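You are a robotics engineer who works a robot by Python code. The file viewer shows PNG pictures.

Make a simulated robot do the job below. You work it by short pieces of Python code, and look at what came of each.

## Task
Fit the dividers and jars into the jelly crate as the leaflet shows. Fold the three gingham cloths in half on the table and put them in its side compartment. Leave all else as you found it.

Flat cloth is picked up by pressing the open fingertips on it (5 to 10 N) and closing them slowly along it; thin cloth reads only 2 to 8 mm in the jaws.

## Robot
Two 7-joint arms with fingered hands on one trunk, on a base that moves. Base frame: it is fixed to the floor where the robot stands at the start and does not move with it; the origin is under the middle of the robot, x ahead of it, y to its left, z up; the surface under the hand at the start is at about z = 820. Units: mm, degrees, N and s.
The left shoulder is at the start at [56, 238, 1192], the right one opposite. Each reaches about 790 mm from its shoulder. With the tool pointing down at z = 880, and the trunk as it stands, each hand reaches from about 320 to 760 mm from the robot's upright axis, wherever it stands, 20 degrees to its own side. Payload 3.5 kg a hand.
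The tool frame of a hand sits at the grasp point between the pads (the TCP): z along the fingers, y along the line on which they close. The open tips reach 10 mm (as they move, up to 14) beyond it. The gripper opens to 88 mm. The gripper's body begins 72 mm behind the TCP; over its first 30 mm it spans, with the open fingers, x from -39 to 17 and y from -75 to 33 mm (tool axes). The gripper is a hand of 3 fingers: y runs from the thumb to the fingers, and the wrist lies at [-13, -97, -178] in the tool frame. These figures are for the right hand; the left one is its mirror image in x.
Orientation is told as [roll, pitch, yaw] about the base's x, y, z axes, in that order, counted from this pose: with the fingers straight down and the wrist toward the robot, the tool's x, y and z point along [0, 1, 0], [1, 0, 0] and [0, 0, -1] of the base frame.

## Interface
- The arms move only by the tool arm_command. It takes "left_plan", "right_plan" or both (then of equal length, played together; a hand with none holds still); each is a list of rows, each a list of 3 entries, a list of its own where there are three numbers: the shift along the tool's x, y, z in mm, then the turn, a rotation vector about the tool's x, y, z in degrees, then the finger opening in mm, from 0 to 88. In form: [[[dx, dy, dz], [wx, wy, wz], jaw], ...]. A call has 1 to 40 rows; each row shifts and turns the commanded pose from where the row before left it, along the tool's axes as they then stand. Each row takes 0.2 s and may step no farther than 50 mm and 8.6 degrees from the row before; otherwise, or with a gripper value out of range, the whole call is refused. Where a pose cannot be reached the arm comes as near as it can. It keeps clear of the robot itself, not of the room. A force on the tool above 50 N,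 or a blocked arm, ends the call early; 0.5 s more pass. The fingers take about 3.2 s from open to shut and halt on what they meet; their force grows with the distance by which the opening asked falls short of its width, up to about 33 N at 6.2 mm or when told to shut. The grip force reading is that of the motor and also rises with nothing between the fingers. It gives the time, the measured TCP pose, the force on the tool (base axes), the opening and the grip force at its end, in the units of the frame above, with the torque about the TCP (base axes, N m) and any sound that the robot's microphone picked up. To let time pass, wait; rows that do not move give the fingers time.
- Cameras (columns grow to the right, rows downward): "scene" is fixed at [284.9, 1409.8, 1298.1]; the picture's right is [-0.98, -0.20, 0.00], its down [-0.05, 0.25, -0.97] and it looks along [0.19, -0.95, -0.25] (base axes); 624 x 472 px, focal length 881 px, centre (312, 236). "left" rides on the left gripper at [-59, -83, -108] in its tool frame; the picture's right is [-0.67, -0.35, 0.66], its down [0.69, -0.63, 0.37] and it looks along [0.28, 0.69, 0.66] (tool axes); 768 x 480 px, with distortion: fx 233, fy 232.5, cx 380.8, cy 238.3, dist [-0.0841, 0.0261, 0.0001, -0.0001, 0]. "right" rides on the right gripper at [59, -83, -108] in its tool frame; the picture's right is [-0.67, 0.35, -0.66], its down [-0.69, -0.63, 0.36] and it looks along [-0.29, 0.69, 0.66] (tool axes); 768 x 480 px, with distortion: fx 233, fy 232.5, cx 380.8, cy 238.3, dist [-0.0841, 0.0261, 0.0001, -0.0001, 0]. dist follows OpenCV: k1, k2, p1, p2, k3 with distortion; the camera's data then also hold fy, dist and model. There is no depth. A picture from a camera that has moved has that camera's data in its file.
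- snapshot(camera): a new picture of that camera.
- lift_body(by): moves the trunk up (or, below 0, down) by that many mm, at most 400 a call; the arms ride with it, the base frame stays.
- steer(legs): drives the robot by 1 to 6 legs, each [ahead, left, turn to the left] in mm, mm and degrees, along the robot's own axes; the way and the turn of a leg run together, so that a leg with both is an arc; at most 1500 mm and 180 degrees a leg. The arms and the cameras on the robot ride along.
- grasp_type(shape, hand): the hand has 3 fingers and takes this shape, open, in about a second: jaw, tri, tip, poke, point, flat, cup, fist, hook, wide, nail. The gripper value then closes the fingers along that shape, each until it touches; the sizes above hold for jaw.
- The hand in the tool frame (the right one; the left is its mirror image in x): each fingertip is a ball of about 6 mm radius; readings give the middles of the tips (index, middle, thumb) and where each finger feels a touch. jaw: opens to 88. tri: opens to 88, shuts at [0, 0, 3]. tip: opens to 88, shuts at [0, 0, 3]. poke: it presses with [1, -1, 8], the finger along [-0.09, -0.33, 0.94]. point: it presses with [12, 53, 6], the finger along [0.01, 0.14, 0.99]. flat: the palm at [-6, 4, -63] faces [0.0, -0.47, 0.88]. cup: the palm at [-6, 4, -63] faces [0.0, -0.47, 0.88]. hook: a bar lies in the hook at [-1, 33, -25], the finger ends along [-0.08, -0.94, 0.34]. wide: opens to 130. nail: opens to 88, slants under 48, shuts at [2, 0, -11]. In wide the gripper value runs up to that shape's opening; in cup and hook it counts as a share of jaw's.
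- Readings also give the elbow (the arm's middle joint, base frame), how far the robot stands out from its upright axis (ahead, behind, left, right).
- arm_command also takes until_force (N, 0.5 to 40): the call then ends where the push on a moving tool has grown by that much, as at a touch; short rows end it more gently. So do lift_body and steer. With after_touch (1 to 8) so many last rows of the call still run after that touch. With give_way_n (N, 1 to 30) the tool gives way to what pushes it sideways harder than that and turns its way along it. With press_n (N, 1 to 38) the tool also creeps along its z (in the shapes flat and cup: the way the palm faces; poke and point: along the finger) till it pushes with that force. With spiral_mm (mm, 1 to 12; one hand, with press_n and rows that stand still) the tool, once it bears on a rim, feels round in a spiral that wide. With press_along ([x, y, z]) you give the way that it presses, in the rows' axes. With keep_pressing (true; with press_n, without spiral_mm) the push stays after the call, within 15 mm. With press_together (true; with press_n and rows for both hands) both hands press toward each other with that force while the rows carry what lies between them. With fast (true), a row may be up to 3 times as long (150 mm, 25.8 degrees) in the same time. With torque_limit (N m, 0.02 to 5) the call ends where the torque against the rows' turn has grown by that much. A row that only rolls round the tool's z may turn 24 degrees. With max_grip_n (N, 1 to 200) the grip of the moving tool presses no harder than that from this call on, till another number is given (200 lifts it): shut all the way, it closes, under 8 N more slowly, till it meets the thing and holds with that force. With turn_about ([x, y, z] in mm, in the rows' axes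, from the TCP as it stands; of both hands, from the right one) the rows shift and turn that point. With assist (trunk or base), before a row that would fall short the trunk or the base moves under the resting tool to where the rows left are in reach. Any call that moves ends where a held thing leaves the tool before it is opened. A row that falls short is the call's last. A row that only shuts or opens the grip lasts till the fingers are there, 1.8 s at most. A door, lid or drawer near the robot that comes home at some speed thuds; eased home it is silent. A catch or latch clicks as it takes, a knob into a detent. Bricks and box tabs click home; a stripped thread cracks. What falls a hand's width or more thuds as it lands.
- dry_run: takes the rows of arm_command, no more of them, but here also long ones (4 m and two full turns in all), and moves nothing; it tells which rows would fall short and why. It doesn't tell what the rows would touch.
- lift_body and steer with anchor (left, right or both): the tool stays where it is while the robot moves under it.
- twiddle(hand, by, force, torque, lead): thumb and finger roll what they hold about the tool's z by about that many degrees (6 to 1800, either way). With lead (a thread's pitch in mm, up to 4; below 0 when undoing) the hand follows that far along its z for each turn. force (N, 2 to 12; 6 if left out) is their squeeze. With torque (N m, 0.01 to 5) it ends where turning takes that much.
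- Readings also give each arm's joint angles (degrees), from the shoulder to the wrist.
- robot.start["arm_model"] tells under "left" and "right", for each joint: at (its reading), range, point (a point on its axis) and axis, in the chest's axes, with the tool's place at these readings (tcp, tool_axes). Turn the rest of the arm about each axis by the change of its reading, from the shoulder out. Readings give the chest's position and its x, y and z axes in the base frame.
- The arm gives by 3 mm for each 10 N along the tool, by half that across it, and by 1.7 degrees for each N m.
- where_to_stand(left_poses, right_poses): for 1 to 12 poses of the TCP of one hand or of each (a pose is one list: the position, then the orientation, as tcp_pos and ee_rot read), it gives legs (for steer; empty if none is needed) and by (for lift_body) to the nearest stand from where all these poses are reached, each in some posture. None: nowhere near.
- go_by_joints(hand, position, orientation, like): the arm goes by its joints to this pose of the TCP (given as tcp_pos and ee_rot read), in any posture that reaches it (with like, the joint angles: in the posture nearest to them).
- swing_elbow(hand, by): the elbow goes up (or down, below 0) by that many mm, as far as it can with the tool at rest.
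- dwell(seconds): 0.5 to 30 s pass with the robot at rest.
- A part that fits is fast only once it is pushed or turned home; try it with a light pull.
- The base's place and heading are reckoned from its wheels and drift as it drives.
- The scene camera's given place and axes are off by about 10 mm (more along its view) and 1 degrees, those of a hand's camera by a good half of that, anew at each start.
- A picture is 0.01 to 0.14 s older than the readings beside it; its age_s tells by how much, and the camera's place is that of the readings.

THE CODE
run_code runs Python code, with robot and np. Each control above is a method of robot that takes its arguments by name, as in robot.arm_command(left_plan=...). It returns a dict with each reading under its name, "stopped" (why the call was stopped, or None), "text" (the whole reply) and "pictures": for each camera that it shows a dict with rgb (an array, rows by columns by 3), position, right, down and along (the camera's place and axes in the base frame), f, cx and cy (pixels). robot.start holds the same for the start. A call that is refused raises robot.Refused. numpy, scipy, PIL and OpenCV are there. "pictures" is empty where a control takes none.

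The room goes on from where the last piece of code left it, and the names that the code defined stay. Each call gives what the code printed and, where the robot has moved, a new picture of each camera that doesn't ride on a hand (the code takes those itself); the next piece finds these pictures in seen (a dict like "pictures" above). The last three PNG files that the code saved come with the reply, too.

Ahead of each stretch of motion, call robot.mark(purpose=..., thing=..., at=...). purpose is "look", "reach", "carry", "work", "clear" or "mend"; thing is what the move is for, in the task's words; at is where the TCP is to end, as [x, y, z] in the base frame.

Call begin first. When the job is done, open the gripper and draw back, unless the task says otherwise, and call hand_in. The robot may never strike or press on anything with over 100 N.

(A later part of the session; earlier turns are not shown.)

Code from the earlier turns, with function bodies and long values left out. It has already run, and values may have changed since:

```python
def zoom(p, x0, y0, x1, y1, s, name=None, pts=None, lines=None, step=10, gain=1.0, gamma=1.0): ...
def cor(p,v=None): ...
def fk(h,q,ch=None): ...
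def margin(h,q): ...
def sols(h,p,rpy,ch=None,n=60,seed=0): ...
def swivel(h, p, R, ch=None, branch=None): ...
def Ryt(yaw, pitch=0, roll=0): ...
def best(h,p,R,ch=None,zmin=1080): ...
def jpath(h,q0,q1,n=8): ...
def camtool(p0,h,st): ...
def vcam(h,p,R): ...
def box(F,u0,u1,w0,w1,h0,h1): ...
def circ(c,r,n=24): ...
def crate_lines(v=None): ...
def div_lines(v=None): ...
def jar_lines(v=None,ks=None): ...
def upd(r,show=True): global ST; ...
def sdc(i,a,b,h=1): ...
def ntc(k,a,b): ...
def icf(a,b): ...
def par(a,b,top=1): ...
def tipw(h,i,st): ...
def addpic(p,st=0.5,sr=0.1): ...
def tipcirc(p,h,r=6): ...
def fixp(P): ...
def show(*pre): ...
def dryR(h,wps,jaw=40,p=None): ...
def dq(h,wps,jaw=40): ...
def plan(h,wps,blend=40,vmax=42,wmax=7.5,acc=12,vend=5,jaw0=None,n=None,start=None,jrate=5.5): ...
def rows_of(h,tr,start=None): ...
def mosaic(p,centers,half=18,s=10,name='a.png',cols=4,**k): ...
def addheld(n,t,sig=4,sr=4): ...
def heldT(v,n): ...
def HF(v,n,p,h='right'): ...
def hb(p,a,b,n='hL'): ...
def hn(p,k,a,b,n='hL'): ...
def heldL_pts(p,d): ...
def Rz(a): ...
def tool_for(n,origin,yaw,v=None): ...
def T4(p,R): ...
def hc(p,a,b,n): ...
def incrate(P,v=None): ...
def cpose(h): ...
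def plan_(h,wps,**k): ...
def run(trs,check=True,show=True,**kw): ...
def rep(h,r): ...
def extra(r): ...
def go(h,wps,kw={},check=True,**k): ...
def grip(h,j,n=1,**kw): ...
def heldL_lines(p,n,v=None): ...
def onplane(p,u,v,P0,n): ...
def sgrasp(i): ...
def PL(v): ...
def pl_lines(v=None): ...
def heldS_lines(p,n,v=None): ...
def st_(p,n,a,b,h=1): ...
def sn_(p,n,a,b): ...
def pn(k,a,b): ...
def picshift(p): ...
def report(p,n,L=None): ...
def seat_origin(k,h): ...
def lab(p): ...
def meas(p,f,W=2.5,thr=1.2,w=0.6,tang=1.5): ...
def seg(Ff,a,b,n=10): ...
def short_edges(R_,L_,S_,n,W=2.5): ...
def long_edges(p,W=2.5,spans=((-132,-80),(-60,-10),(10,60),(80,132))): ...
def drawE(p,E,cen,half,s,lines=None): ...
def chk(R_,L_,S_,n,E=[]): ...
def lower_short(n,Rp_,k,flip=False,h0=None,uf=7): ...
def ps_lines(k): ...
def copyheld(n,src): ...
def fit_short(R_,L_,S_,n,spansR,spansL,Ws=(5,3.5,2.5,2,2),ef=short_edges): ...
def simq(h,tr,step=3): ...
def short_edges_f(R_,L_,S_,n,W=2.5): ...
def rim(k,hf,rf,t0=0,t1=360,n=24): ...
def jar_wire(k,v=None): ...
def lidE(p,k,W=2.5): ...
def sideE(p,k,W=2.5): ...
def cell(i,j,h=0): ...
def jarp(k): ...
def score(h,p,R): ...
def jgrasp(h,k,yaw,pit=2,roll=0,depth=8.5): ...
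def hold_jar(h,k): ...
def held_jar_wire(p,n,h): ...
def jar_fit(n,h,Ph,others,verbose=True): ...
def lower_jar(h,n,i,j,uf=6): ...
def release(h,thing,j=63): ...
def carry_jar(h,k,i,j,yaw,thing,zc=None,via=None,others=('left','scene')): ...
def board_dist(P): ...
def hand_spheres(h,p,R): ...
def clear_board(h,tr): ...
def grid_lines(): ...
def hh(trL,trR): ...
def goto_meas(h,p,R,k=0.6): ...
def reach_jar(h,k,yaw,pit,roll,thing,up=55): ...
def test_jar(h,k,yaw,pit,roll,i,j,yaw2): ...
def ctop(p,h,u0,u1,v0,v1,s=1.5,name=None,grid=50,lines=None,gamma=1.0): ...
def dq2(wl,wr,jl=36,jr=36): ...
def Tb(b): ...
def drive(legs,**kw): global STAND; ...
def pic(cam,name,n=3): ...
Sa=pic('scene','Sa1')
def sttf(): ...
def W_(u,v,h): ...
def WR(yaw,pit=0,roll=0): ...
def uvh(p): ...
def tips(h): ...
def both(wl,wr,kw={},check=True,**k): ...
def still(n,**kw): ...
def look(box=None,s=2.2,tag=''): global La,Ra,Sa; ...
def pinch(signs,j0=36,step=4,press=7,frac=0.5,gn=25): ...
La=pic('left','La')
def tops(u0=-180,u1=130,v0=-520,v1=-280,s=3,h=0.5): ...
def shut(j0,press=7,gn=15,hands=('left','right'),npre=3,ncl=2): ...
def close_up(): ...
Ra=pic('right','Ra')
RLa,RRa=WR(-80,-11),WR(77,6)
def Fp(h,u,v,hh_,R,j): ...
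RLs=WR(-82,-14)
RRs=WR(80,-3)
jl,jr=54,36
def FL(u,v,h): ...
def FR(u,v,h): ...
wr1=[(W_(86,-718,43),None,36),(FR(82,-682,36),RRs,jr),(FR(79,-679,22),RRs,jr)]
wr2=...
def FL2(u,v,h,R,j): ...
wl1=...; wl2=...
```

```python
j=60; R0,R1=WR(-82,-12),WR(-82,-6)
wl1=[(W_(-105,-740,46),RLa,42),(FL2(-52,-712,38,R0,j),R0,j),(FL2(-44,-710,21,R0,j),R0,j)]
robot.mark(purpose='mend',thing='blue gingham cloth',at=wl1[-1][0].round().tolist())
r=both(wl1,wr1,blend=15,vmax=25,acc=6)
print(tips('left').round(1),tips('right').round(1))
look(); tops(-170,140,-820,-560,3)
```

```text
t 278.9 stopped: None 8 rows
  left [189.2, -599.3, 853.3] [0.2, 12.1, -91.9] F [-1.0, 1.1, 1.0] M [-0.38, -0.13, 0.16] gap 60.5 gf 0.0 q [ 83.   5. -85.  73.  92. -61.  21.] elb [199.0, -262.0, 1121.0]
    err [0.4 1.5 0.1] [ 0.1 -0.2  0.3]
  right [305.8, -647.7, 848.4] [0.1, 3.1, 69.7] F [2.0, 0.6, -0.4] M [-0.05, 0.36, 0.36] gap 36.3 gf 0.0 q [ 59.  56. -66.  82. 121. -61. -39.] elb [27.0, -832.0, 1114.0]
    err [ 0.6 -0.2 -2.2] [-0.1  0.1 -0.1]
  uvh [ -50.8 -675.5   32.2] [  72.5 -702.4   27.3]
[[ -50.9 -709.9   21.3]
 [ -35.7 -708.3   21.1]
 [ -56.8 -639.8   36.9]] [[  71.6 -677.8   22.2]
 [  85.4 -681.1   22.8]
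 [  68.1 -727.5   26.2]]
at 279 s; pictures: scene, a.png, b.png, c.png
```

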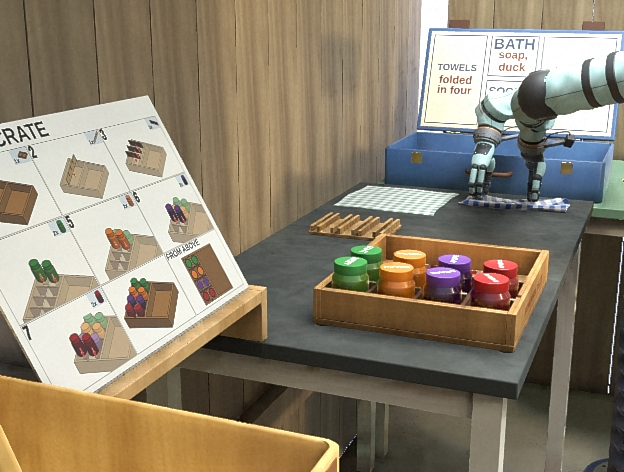

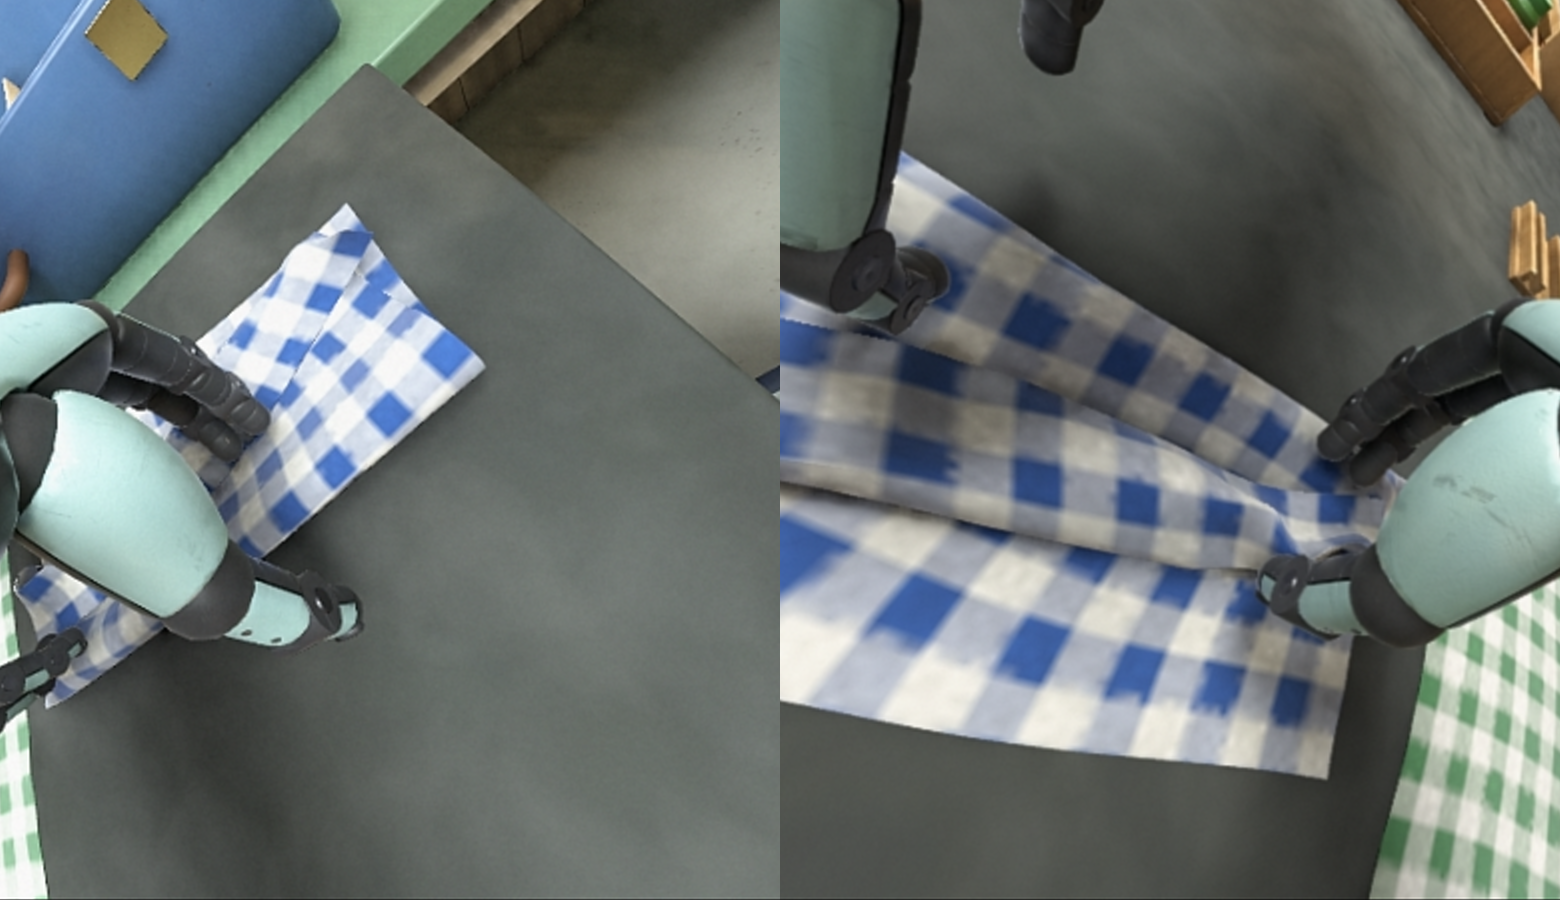

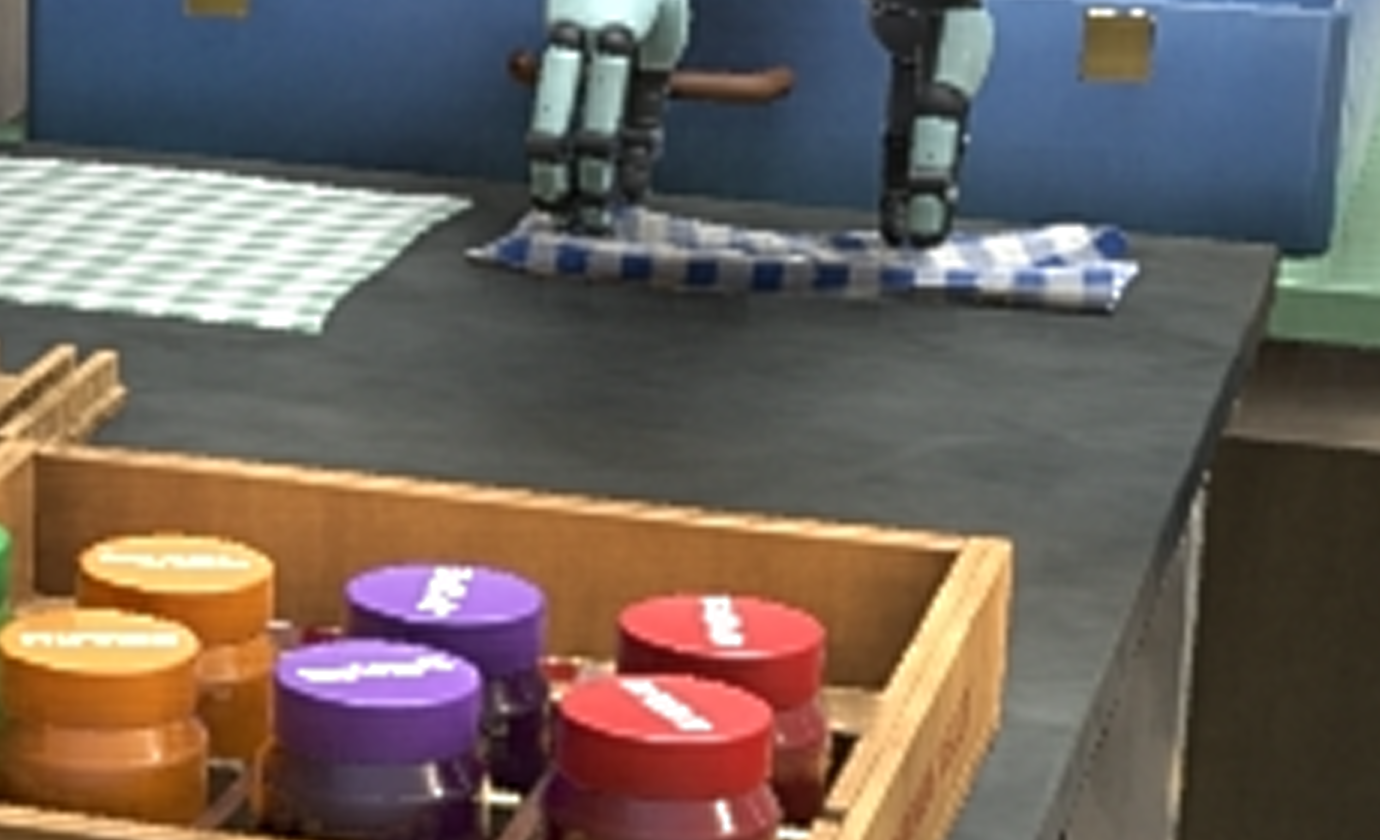

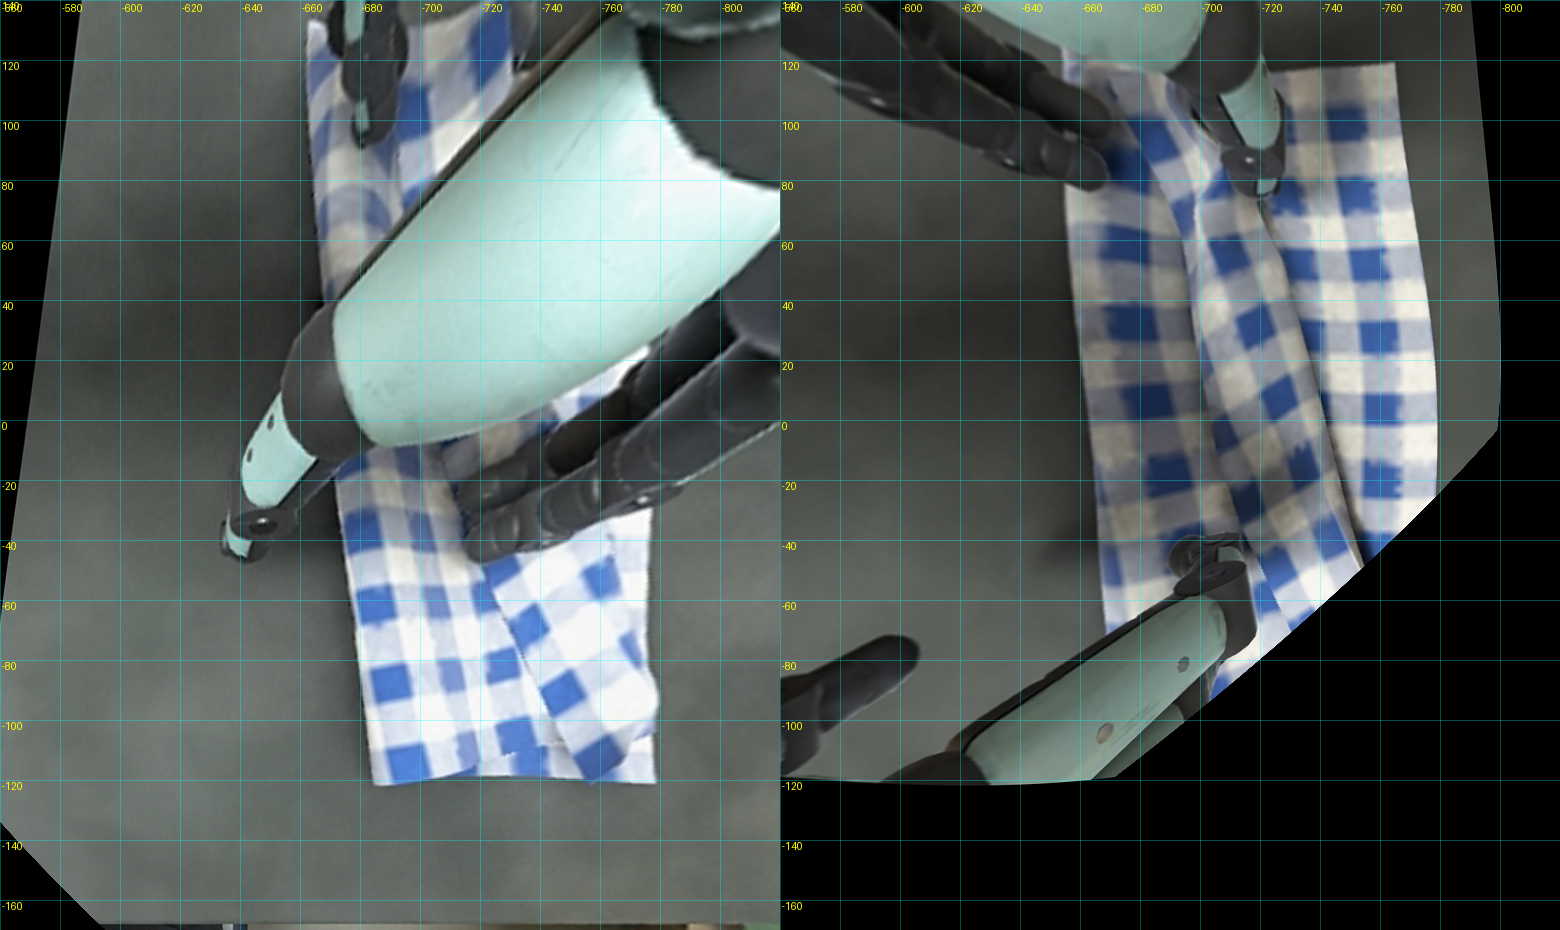

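```python
Rm=WR(-82,-10)
wl2=[(FL2(-48,-716,13.5,R0,j),R0,j),(FL2(-50,-728,12.3,R0,j),R0,j),(FL2(-50,-758,12.3,Rm,j),Rm,j)]
wr2=[(FR(79,-685,16),RRs,jr),(FR(79,-700,13.5),RRs,jr),(FR(79,-730,13),RRs,jr)]
robot.mark(purpose='mend',thing='blue gingham cloth',at=wl2[-1][0].round().tolist())
r=both(wl2,wr2,blend=5,vmax=9,acc=4)
print(tips('left').round(1),tips('right').round(1))
look(); tops(-170,140,-820,-560,3)
```

```text
t 280.8 stopped: None 7 rows
  left [175.0, -645.6, 843.4] [0.0, 10.2, -92.4] F [-0.3, 0.2, 0.4] M [-0.03, -0.02, 0.14] gap 60.5 gf 0.0 q [ 86.  -4. -87.  61.  95. -55.  16.] elb [174.0, -305.0, 1121.0]
    err [0.6 1.  0.2] [ 0.2 -0.  -0.2]
  right [297.0, -698.7, 839.3] [0.1, 3.1, 69.7] F [2.0, -0.2, -0.6] M [0.0, 0.23, 0.07] gap 36.3 gf 0.0 q [ 55.  59. -62.  78. 127. -65. -47.] elb [9.0, -844.0, 1111.0]
    err [ 0.8 -1.1 -2.3] [-0.1  0.1 -0.1]
  uvh [ -56.6 -723.6   22.3] [  72.9 -754.2   18.2]
[[ -57.  -758.3   12.5]
 [ -41.7 -756.9   12.3]
 [ -62.2 -687.7   25.8]] [[  72.  -729.6   13.1]
 [  85.8 -732.8   13.7]
 [  68.5 -779.3   17.1]]
at 281 s; pictures: scene, a.png, b.png, c.png
```

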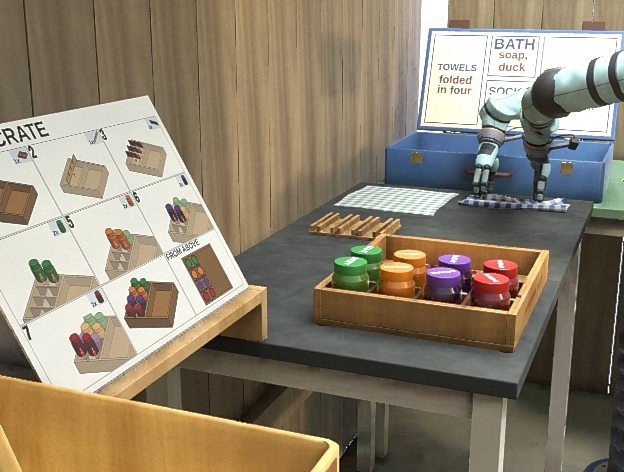

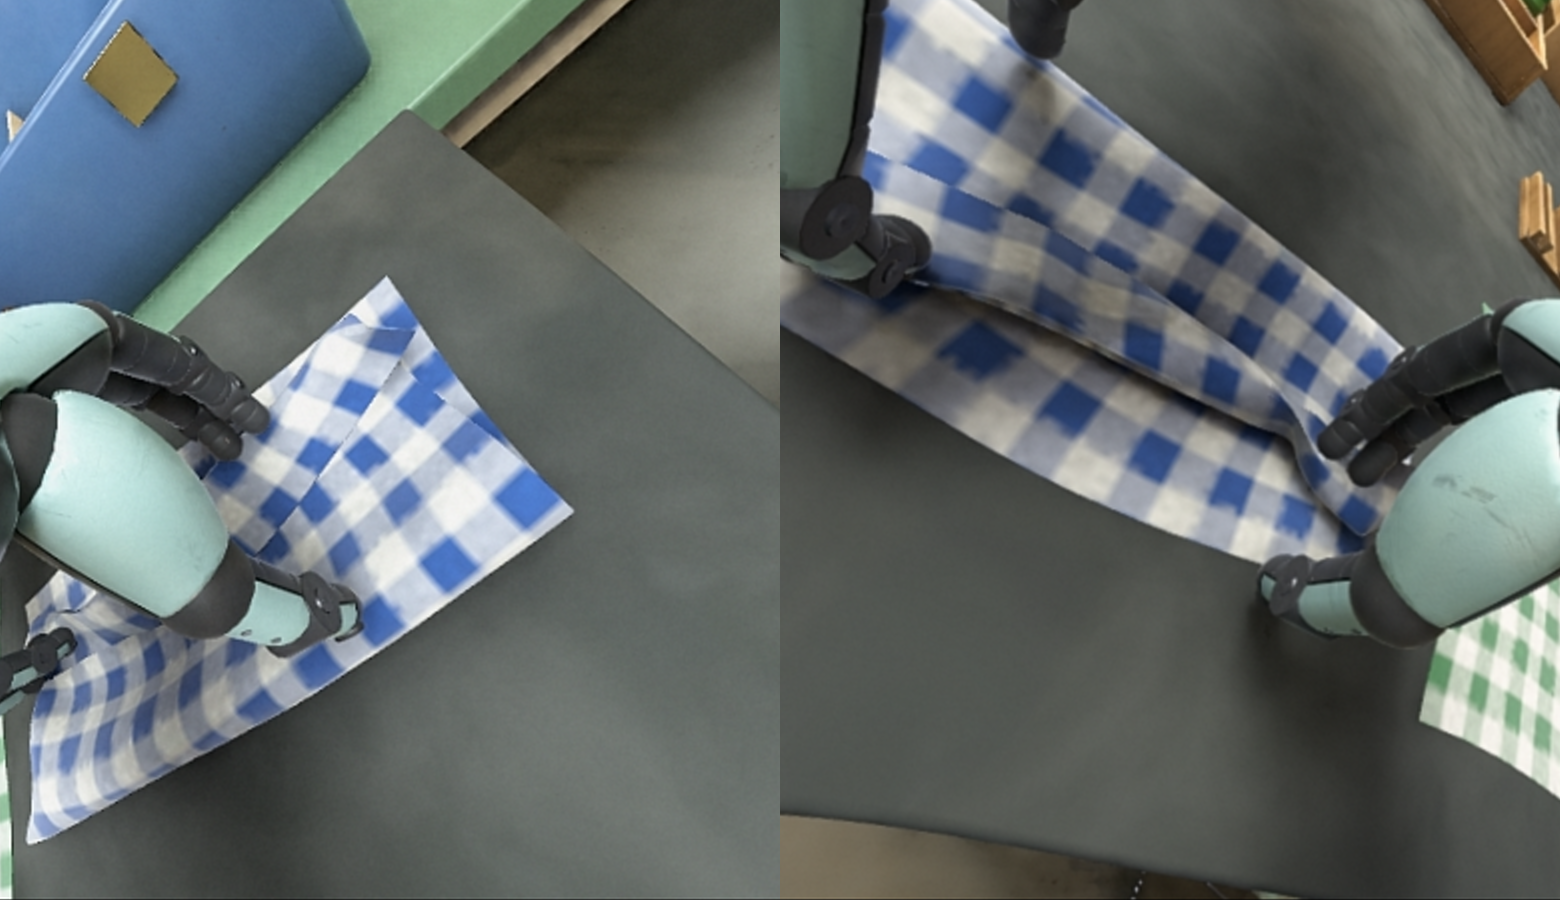

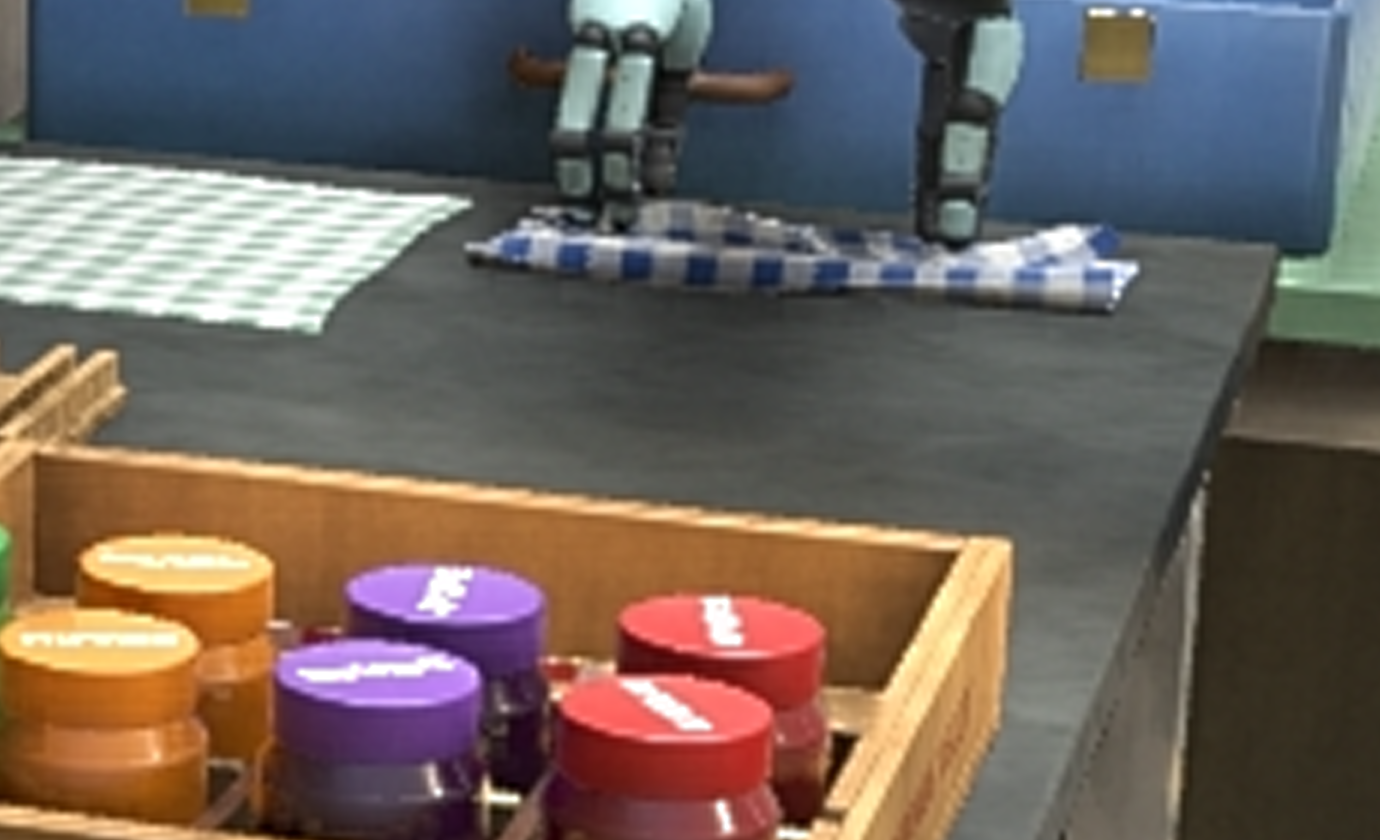

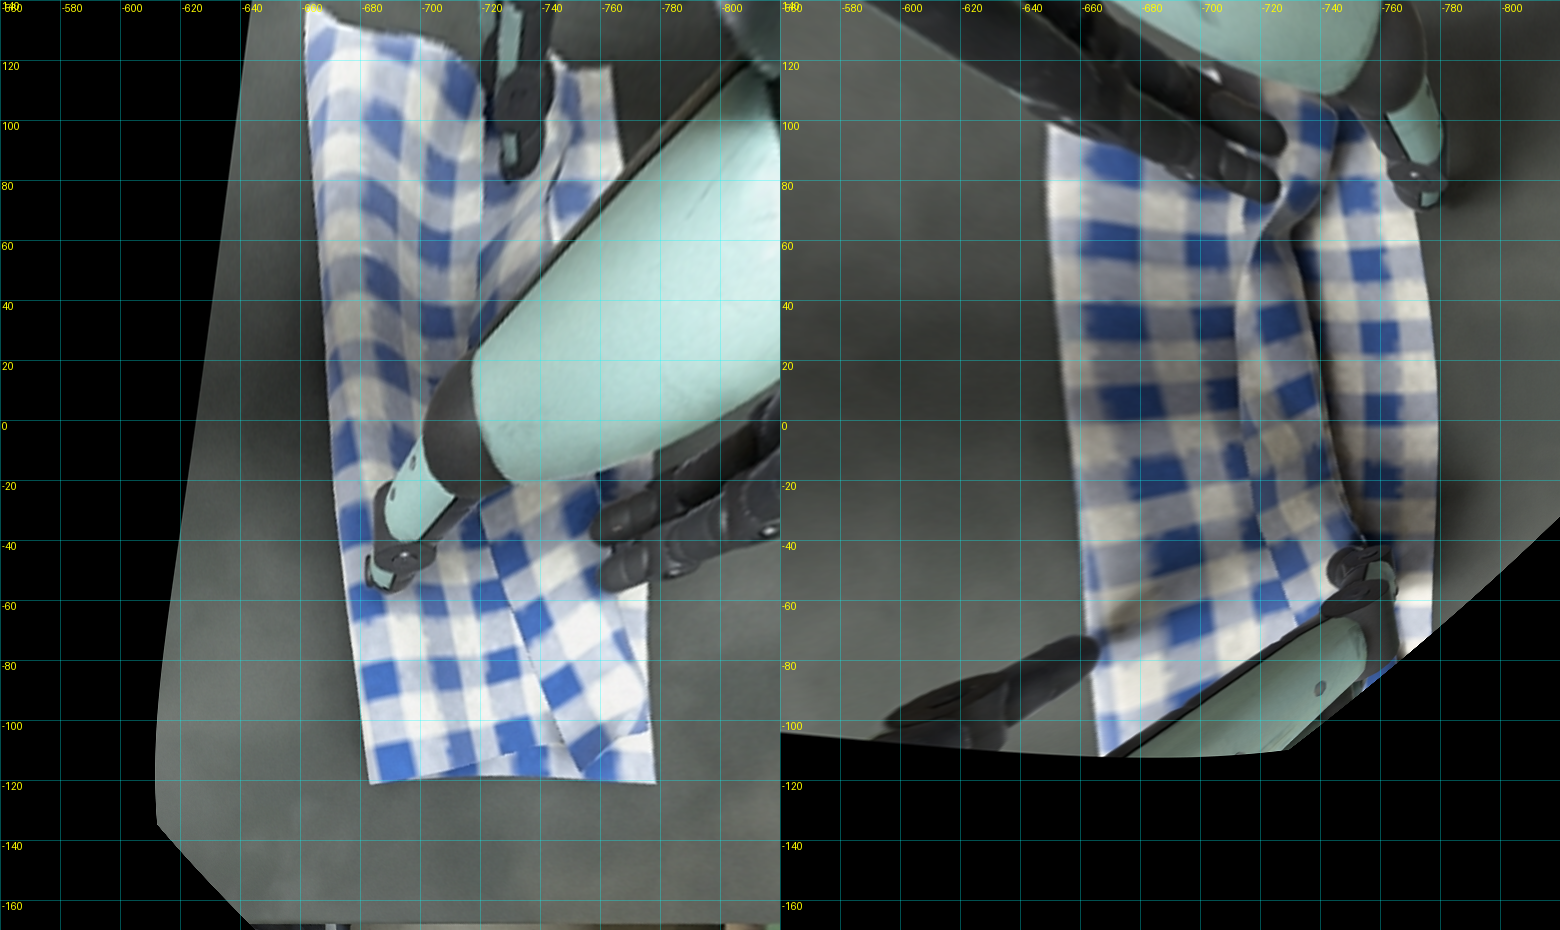

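```python
R2=WR(-84,-4)
wl3=[(FL2(-56,-757,30,Rm,j),Rm,j),(FL2(-90,-722,34,Rm,j),Rm,j),(FL2(-100,-716,22,Rm,j),Rm,j),(FL2(-100,-720,12,Rm,j),Rm,j)]
wl4=[(FL2(-100,-735,11,Rm,j),Rm,j),(FL2(-100,-795,11,R2,j),R2,j),(FL2(-100,-803,22,R2,j),R2,j),(FL2(-100,-798,44,R2,j),R2,j)]
print(dq('left',[(w[0],w[1]) for w in wl3+wl4]))
robot.mark(purpose='mend',thing='blue gingham cloth',at=wl3[-1][0].round().tolist())
r=go('left',wl3,blend=12,vmax=22,acc=6)
print(tips('left').round(1),tips('right').round(1))
look(); tops(-170,140,-820,-560,3)
```

```text
every row is in reach
t 282.3 stopped: None 6 rows
  left [132.7, -599.1, 843.0] [0.0, 10.2, -92.4] F [-1.6, 0.1, 3.0] M [-0.03, -0.2, 0.2] gap 60.5 gf 0.0 q [ 86.   5. -92.  83.  84. -54.  35.] elb [200.0, -267.0, 1131.0]
    err [0.8 1.2 0.1] [ 0.2 -0.  -0.2]
[[-106.8 -720.    12.1]
 [ -91.6 -718.6   11.9]
 [-112.1 -649.4   25.4]] [[  72.  -729.5   13.1]
 [  85.8 -732.7   13.7]
 [  68.4 -779.2   17.1]]
at 282 s; pictures: scene, a.png, b.png, c.png
```

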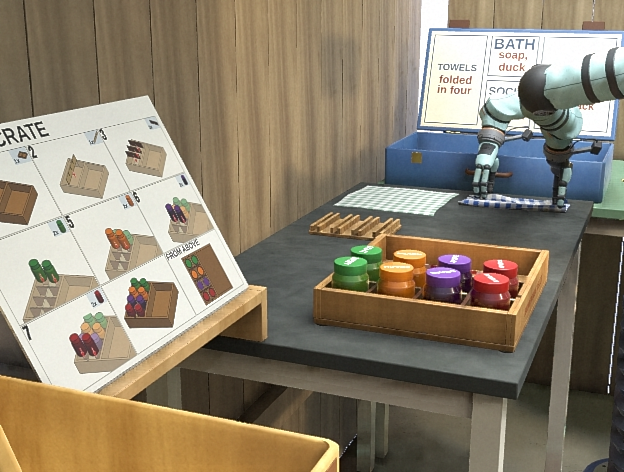

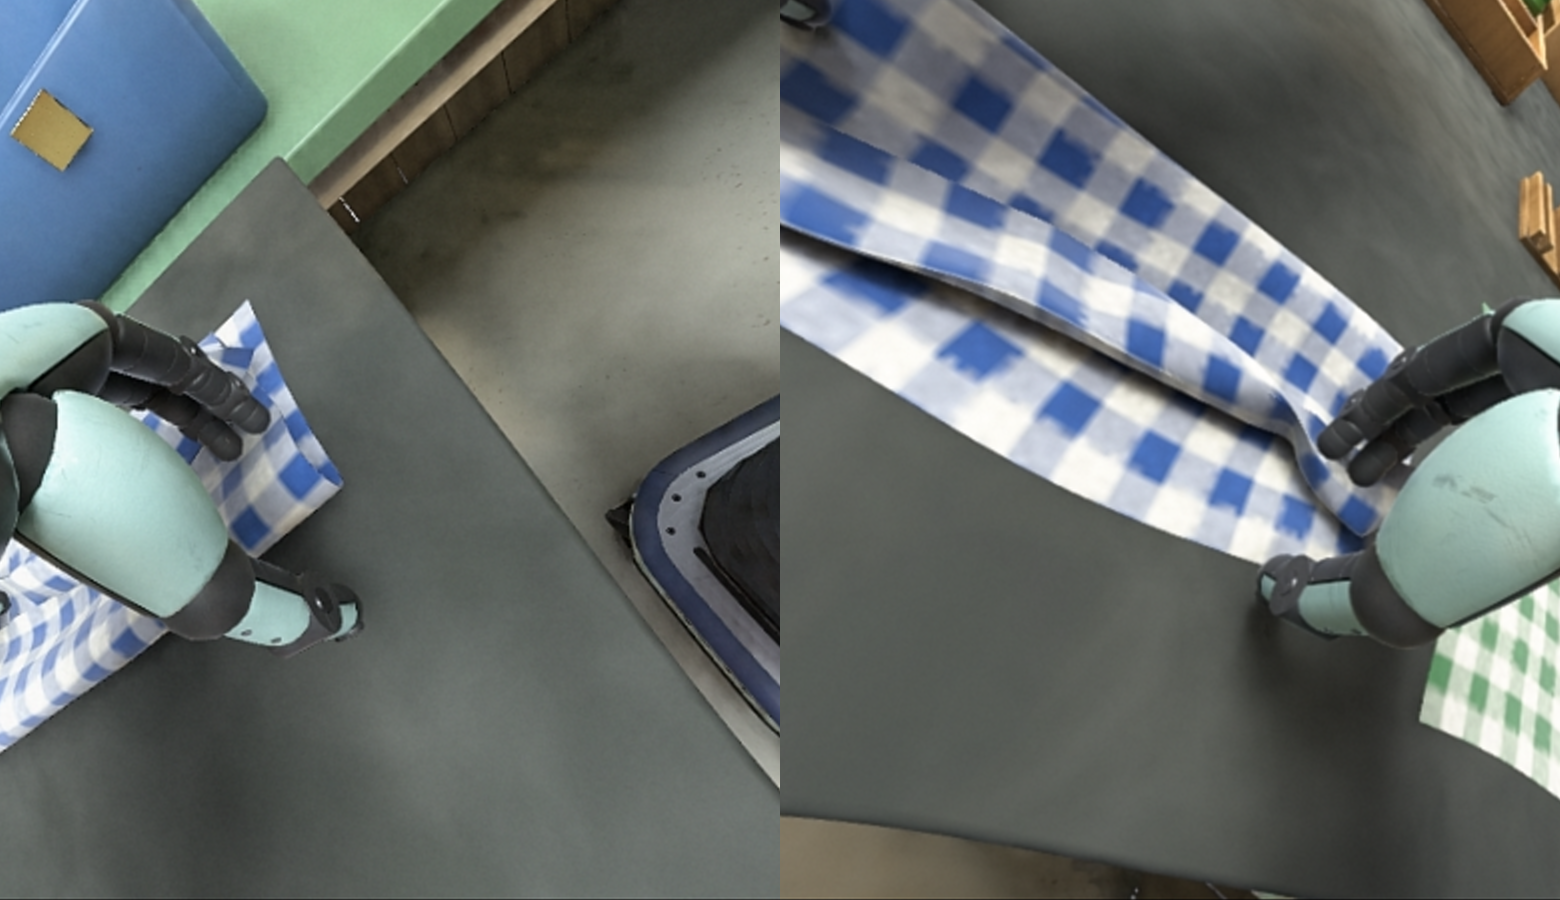

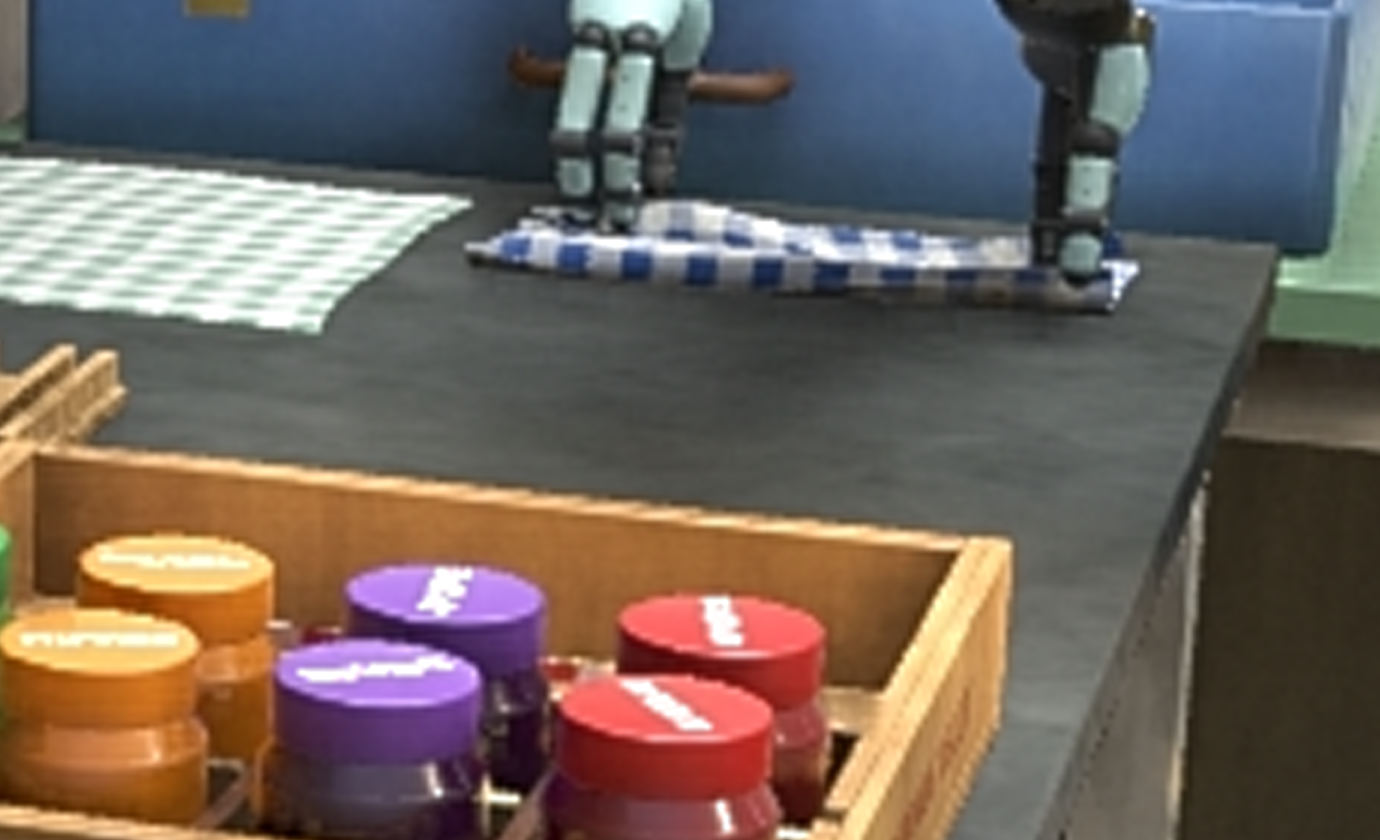

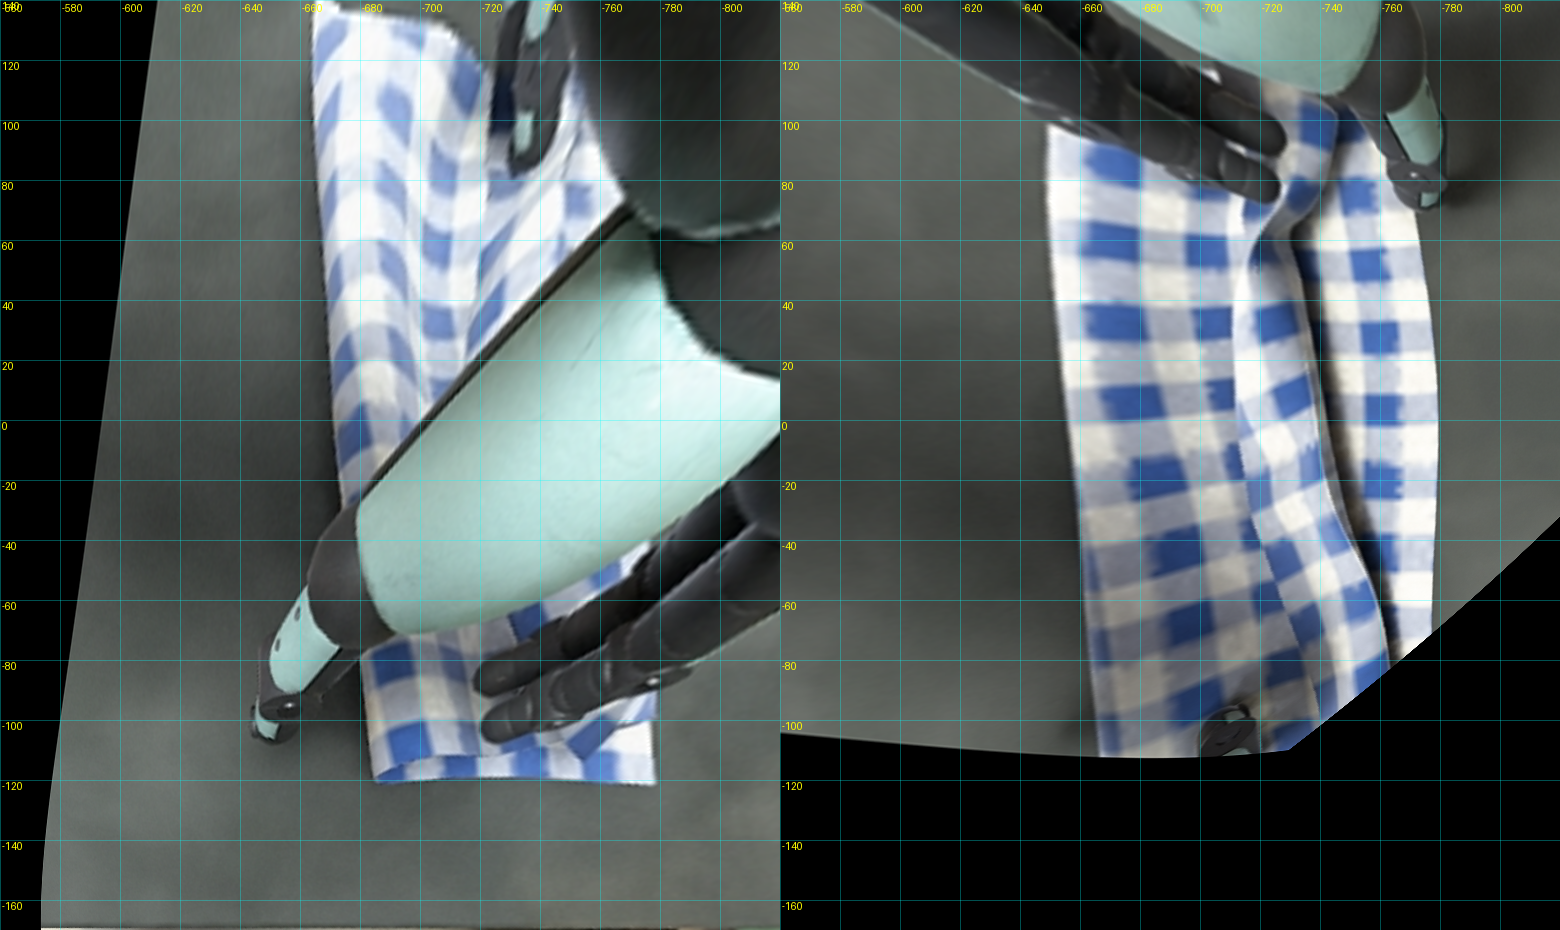

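```python
R3=WR(-83,-7)
wl4=[(FL2(-102,-727,9.8,Rm,j),Rm,j),(FL2(-102,-772,9.5,R3,j),R3,j)]
wr4=[(FR(79,-734,12.5),RRs,jr),(FR(79,-752,11.5),RRs,jr)]
robot.mark(purpose='mend',thing='blue gingham cloth',at=wl4[-1][0].round().tolist())
r=both(wl4,wr4,blend=3,vmax=9,acc=4)
print(tips('left').round(1),tips('right').round(1))
look(); tops(-170,140,-840,-580,3)
```

```text
t 284.0 stopped: None 7 rows
  left [121.9, -649.9, 839.2] [0.0, 7.3, -93.0] F [-0.4, 1.4, -0.5] M [-0.18, 0.1, 0.08] gap 60.5 gf 0.1 q [ 85.  -4. -90.  71.  84. -52.  28.] elb [173.0, -303.0, 1118.0]
    err [0.5 0.8 0.6] [ 0.3 -0.   0.2]
  right [293.3, -719.8, 837.4] [0.0, 3.0, 69.8] F [2.0, 2.3, 0.7] M [-0.4, 0.42, 0.3] gap 36.3 gf 0.2 q [ 55.  60. -63.  75. 130. -66. -51.] elb [3.0, -848.0, 1114.0]
    err [ 1.  -0.5 -2.7] [-0. -0.  0.]
  uvh [-108.1 -737.3   18.1] [  73.  -775.6   16.3]
[[-108.8 -772.4   10.1]
 [ -93.5 -771.1    9.9]
 [-113.4 -701.2   19.7]] [[  72.1 -751.    11.2]
 [  85.9 -754.2   11.8]
 [  68.6 -800.7   15.2]]
at 284 s; pictures: scene, a.png, b.png, c.png
```

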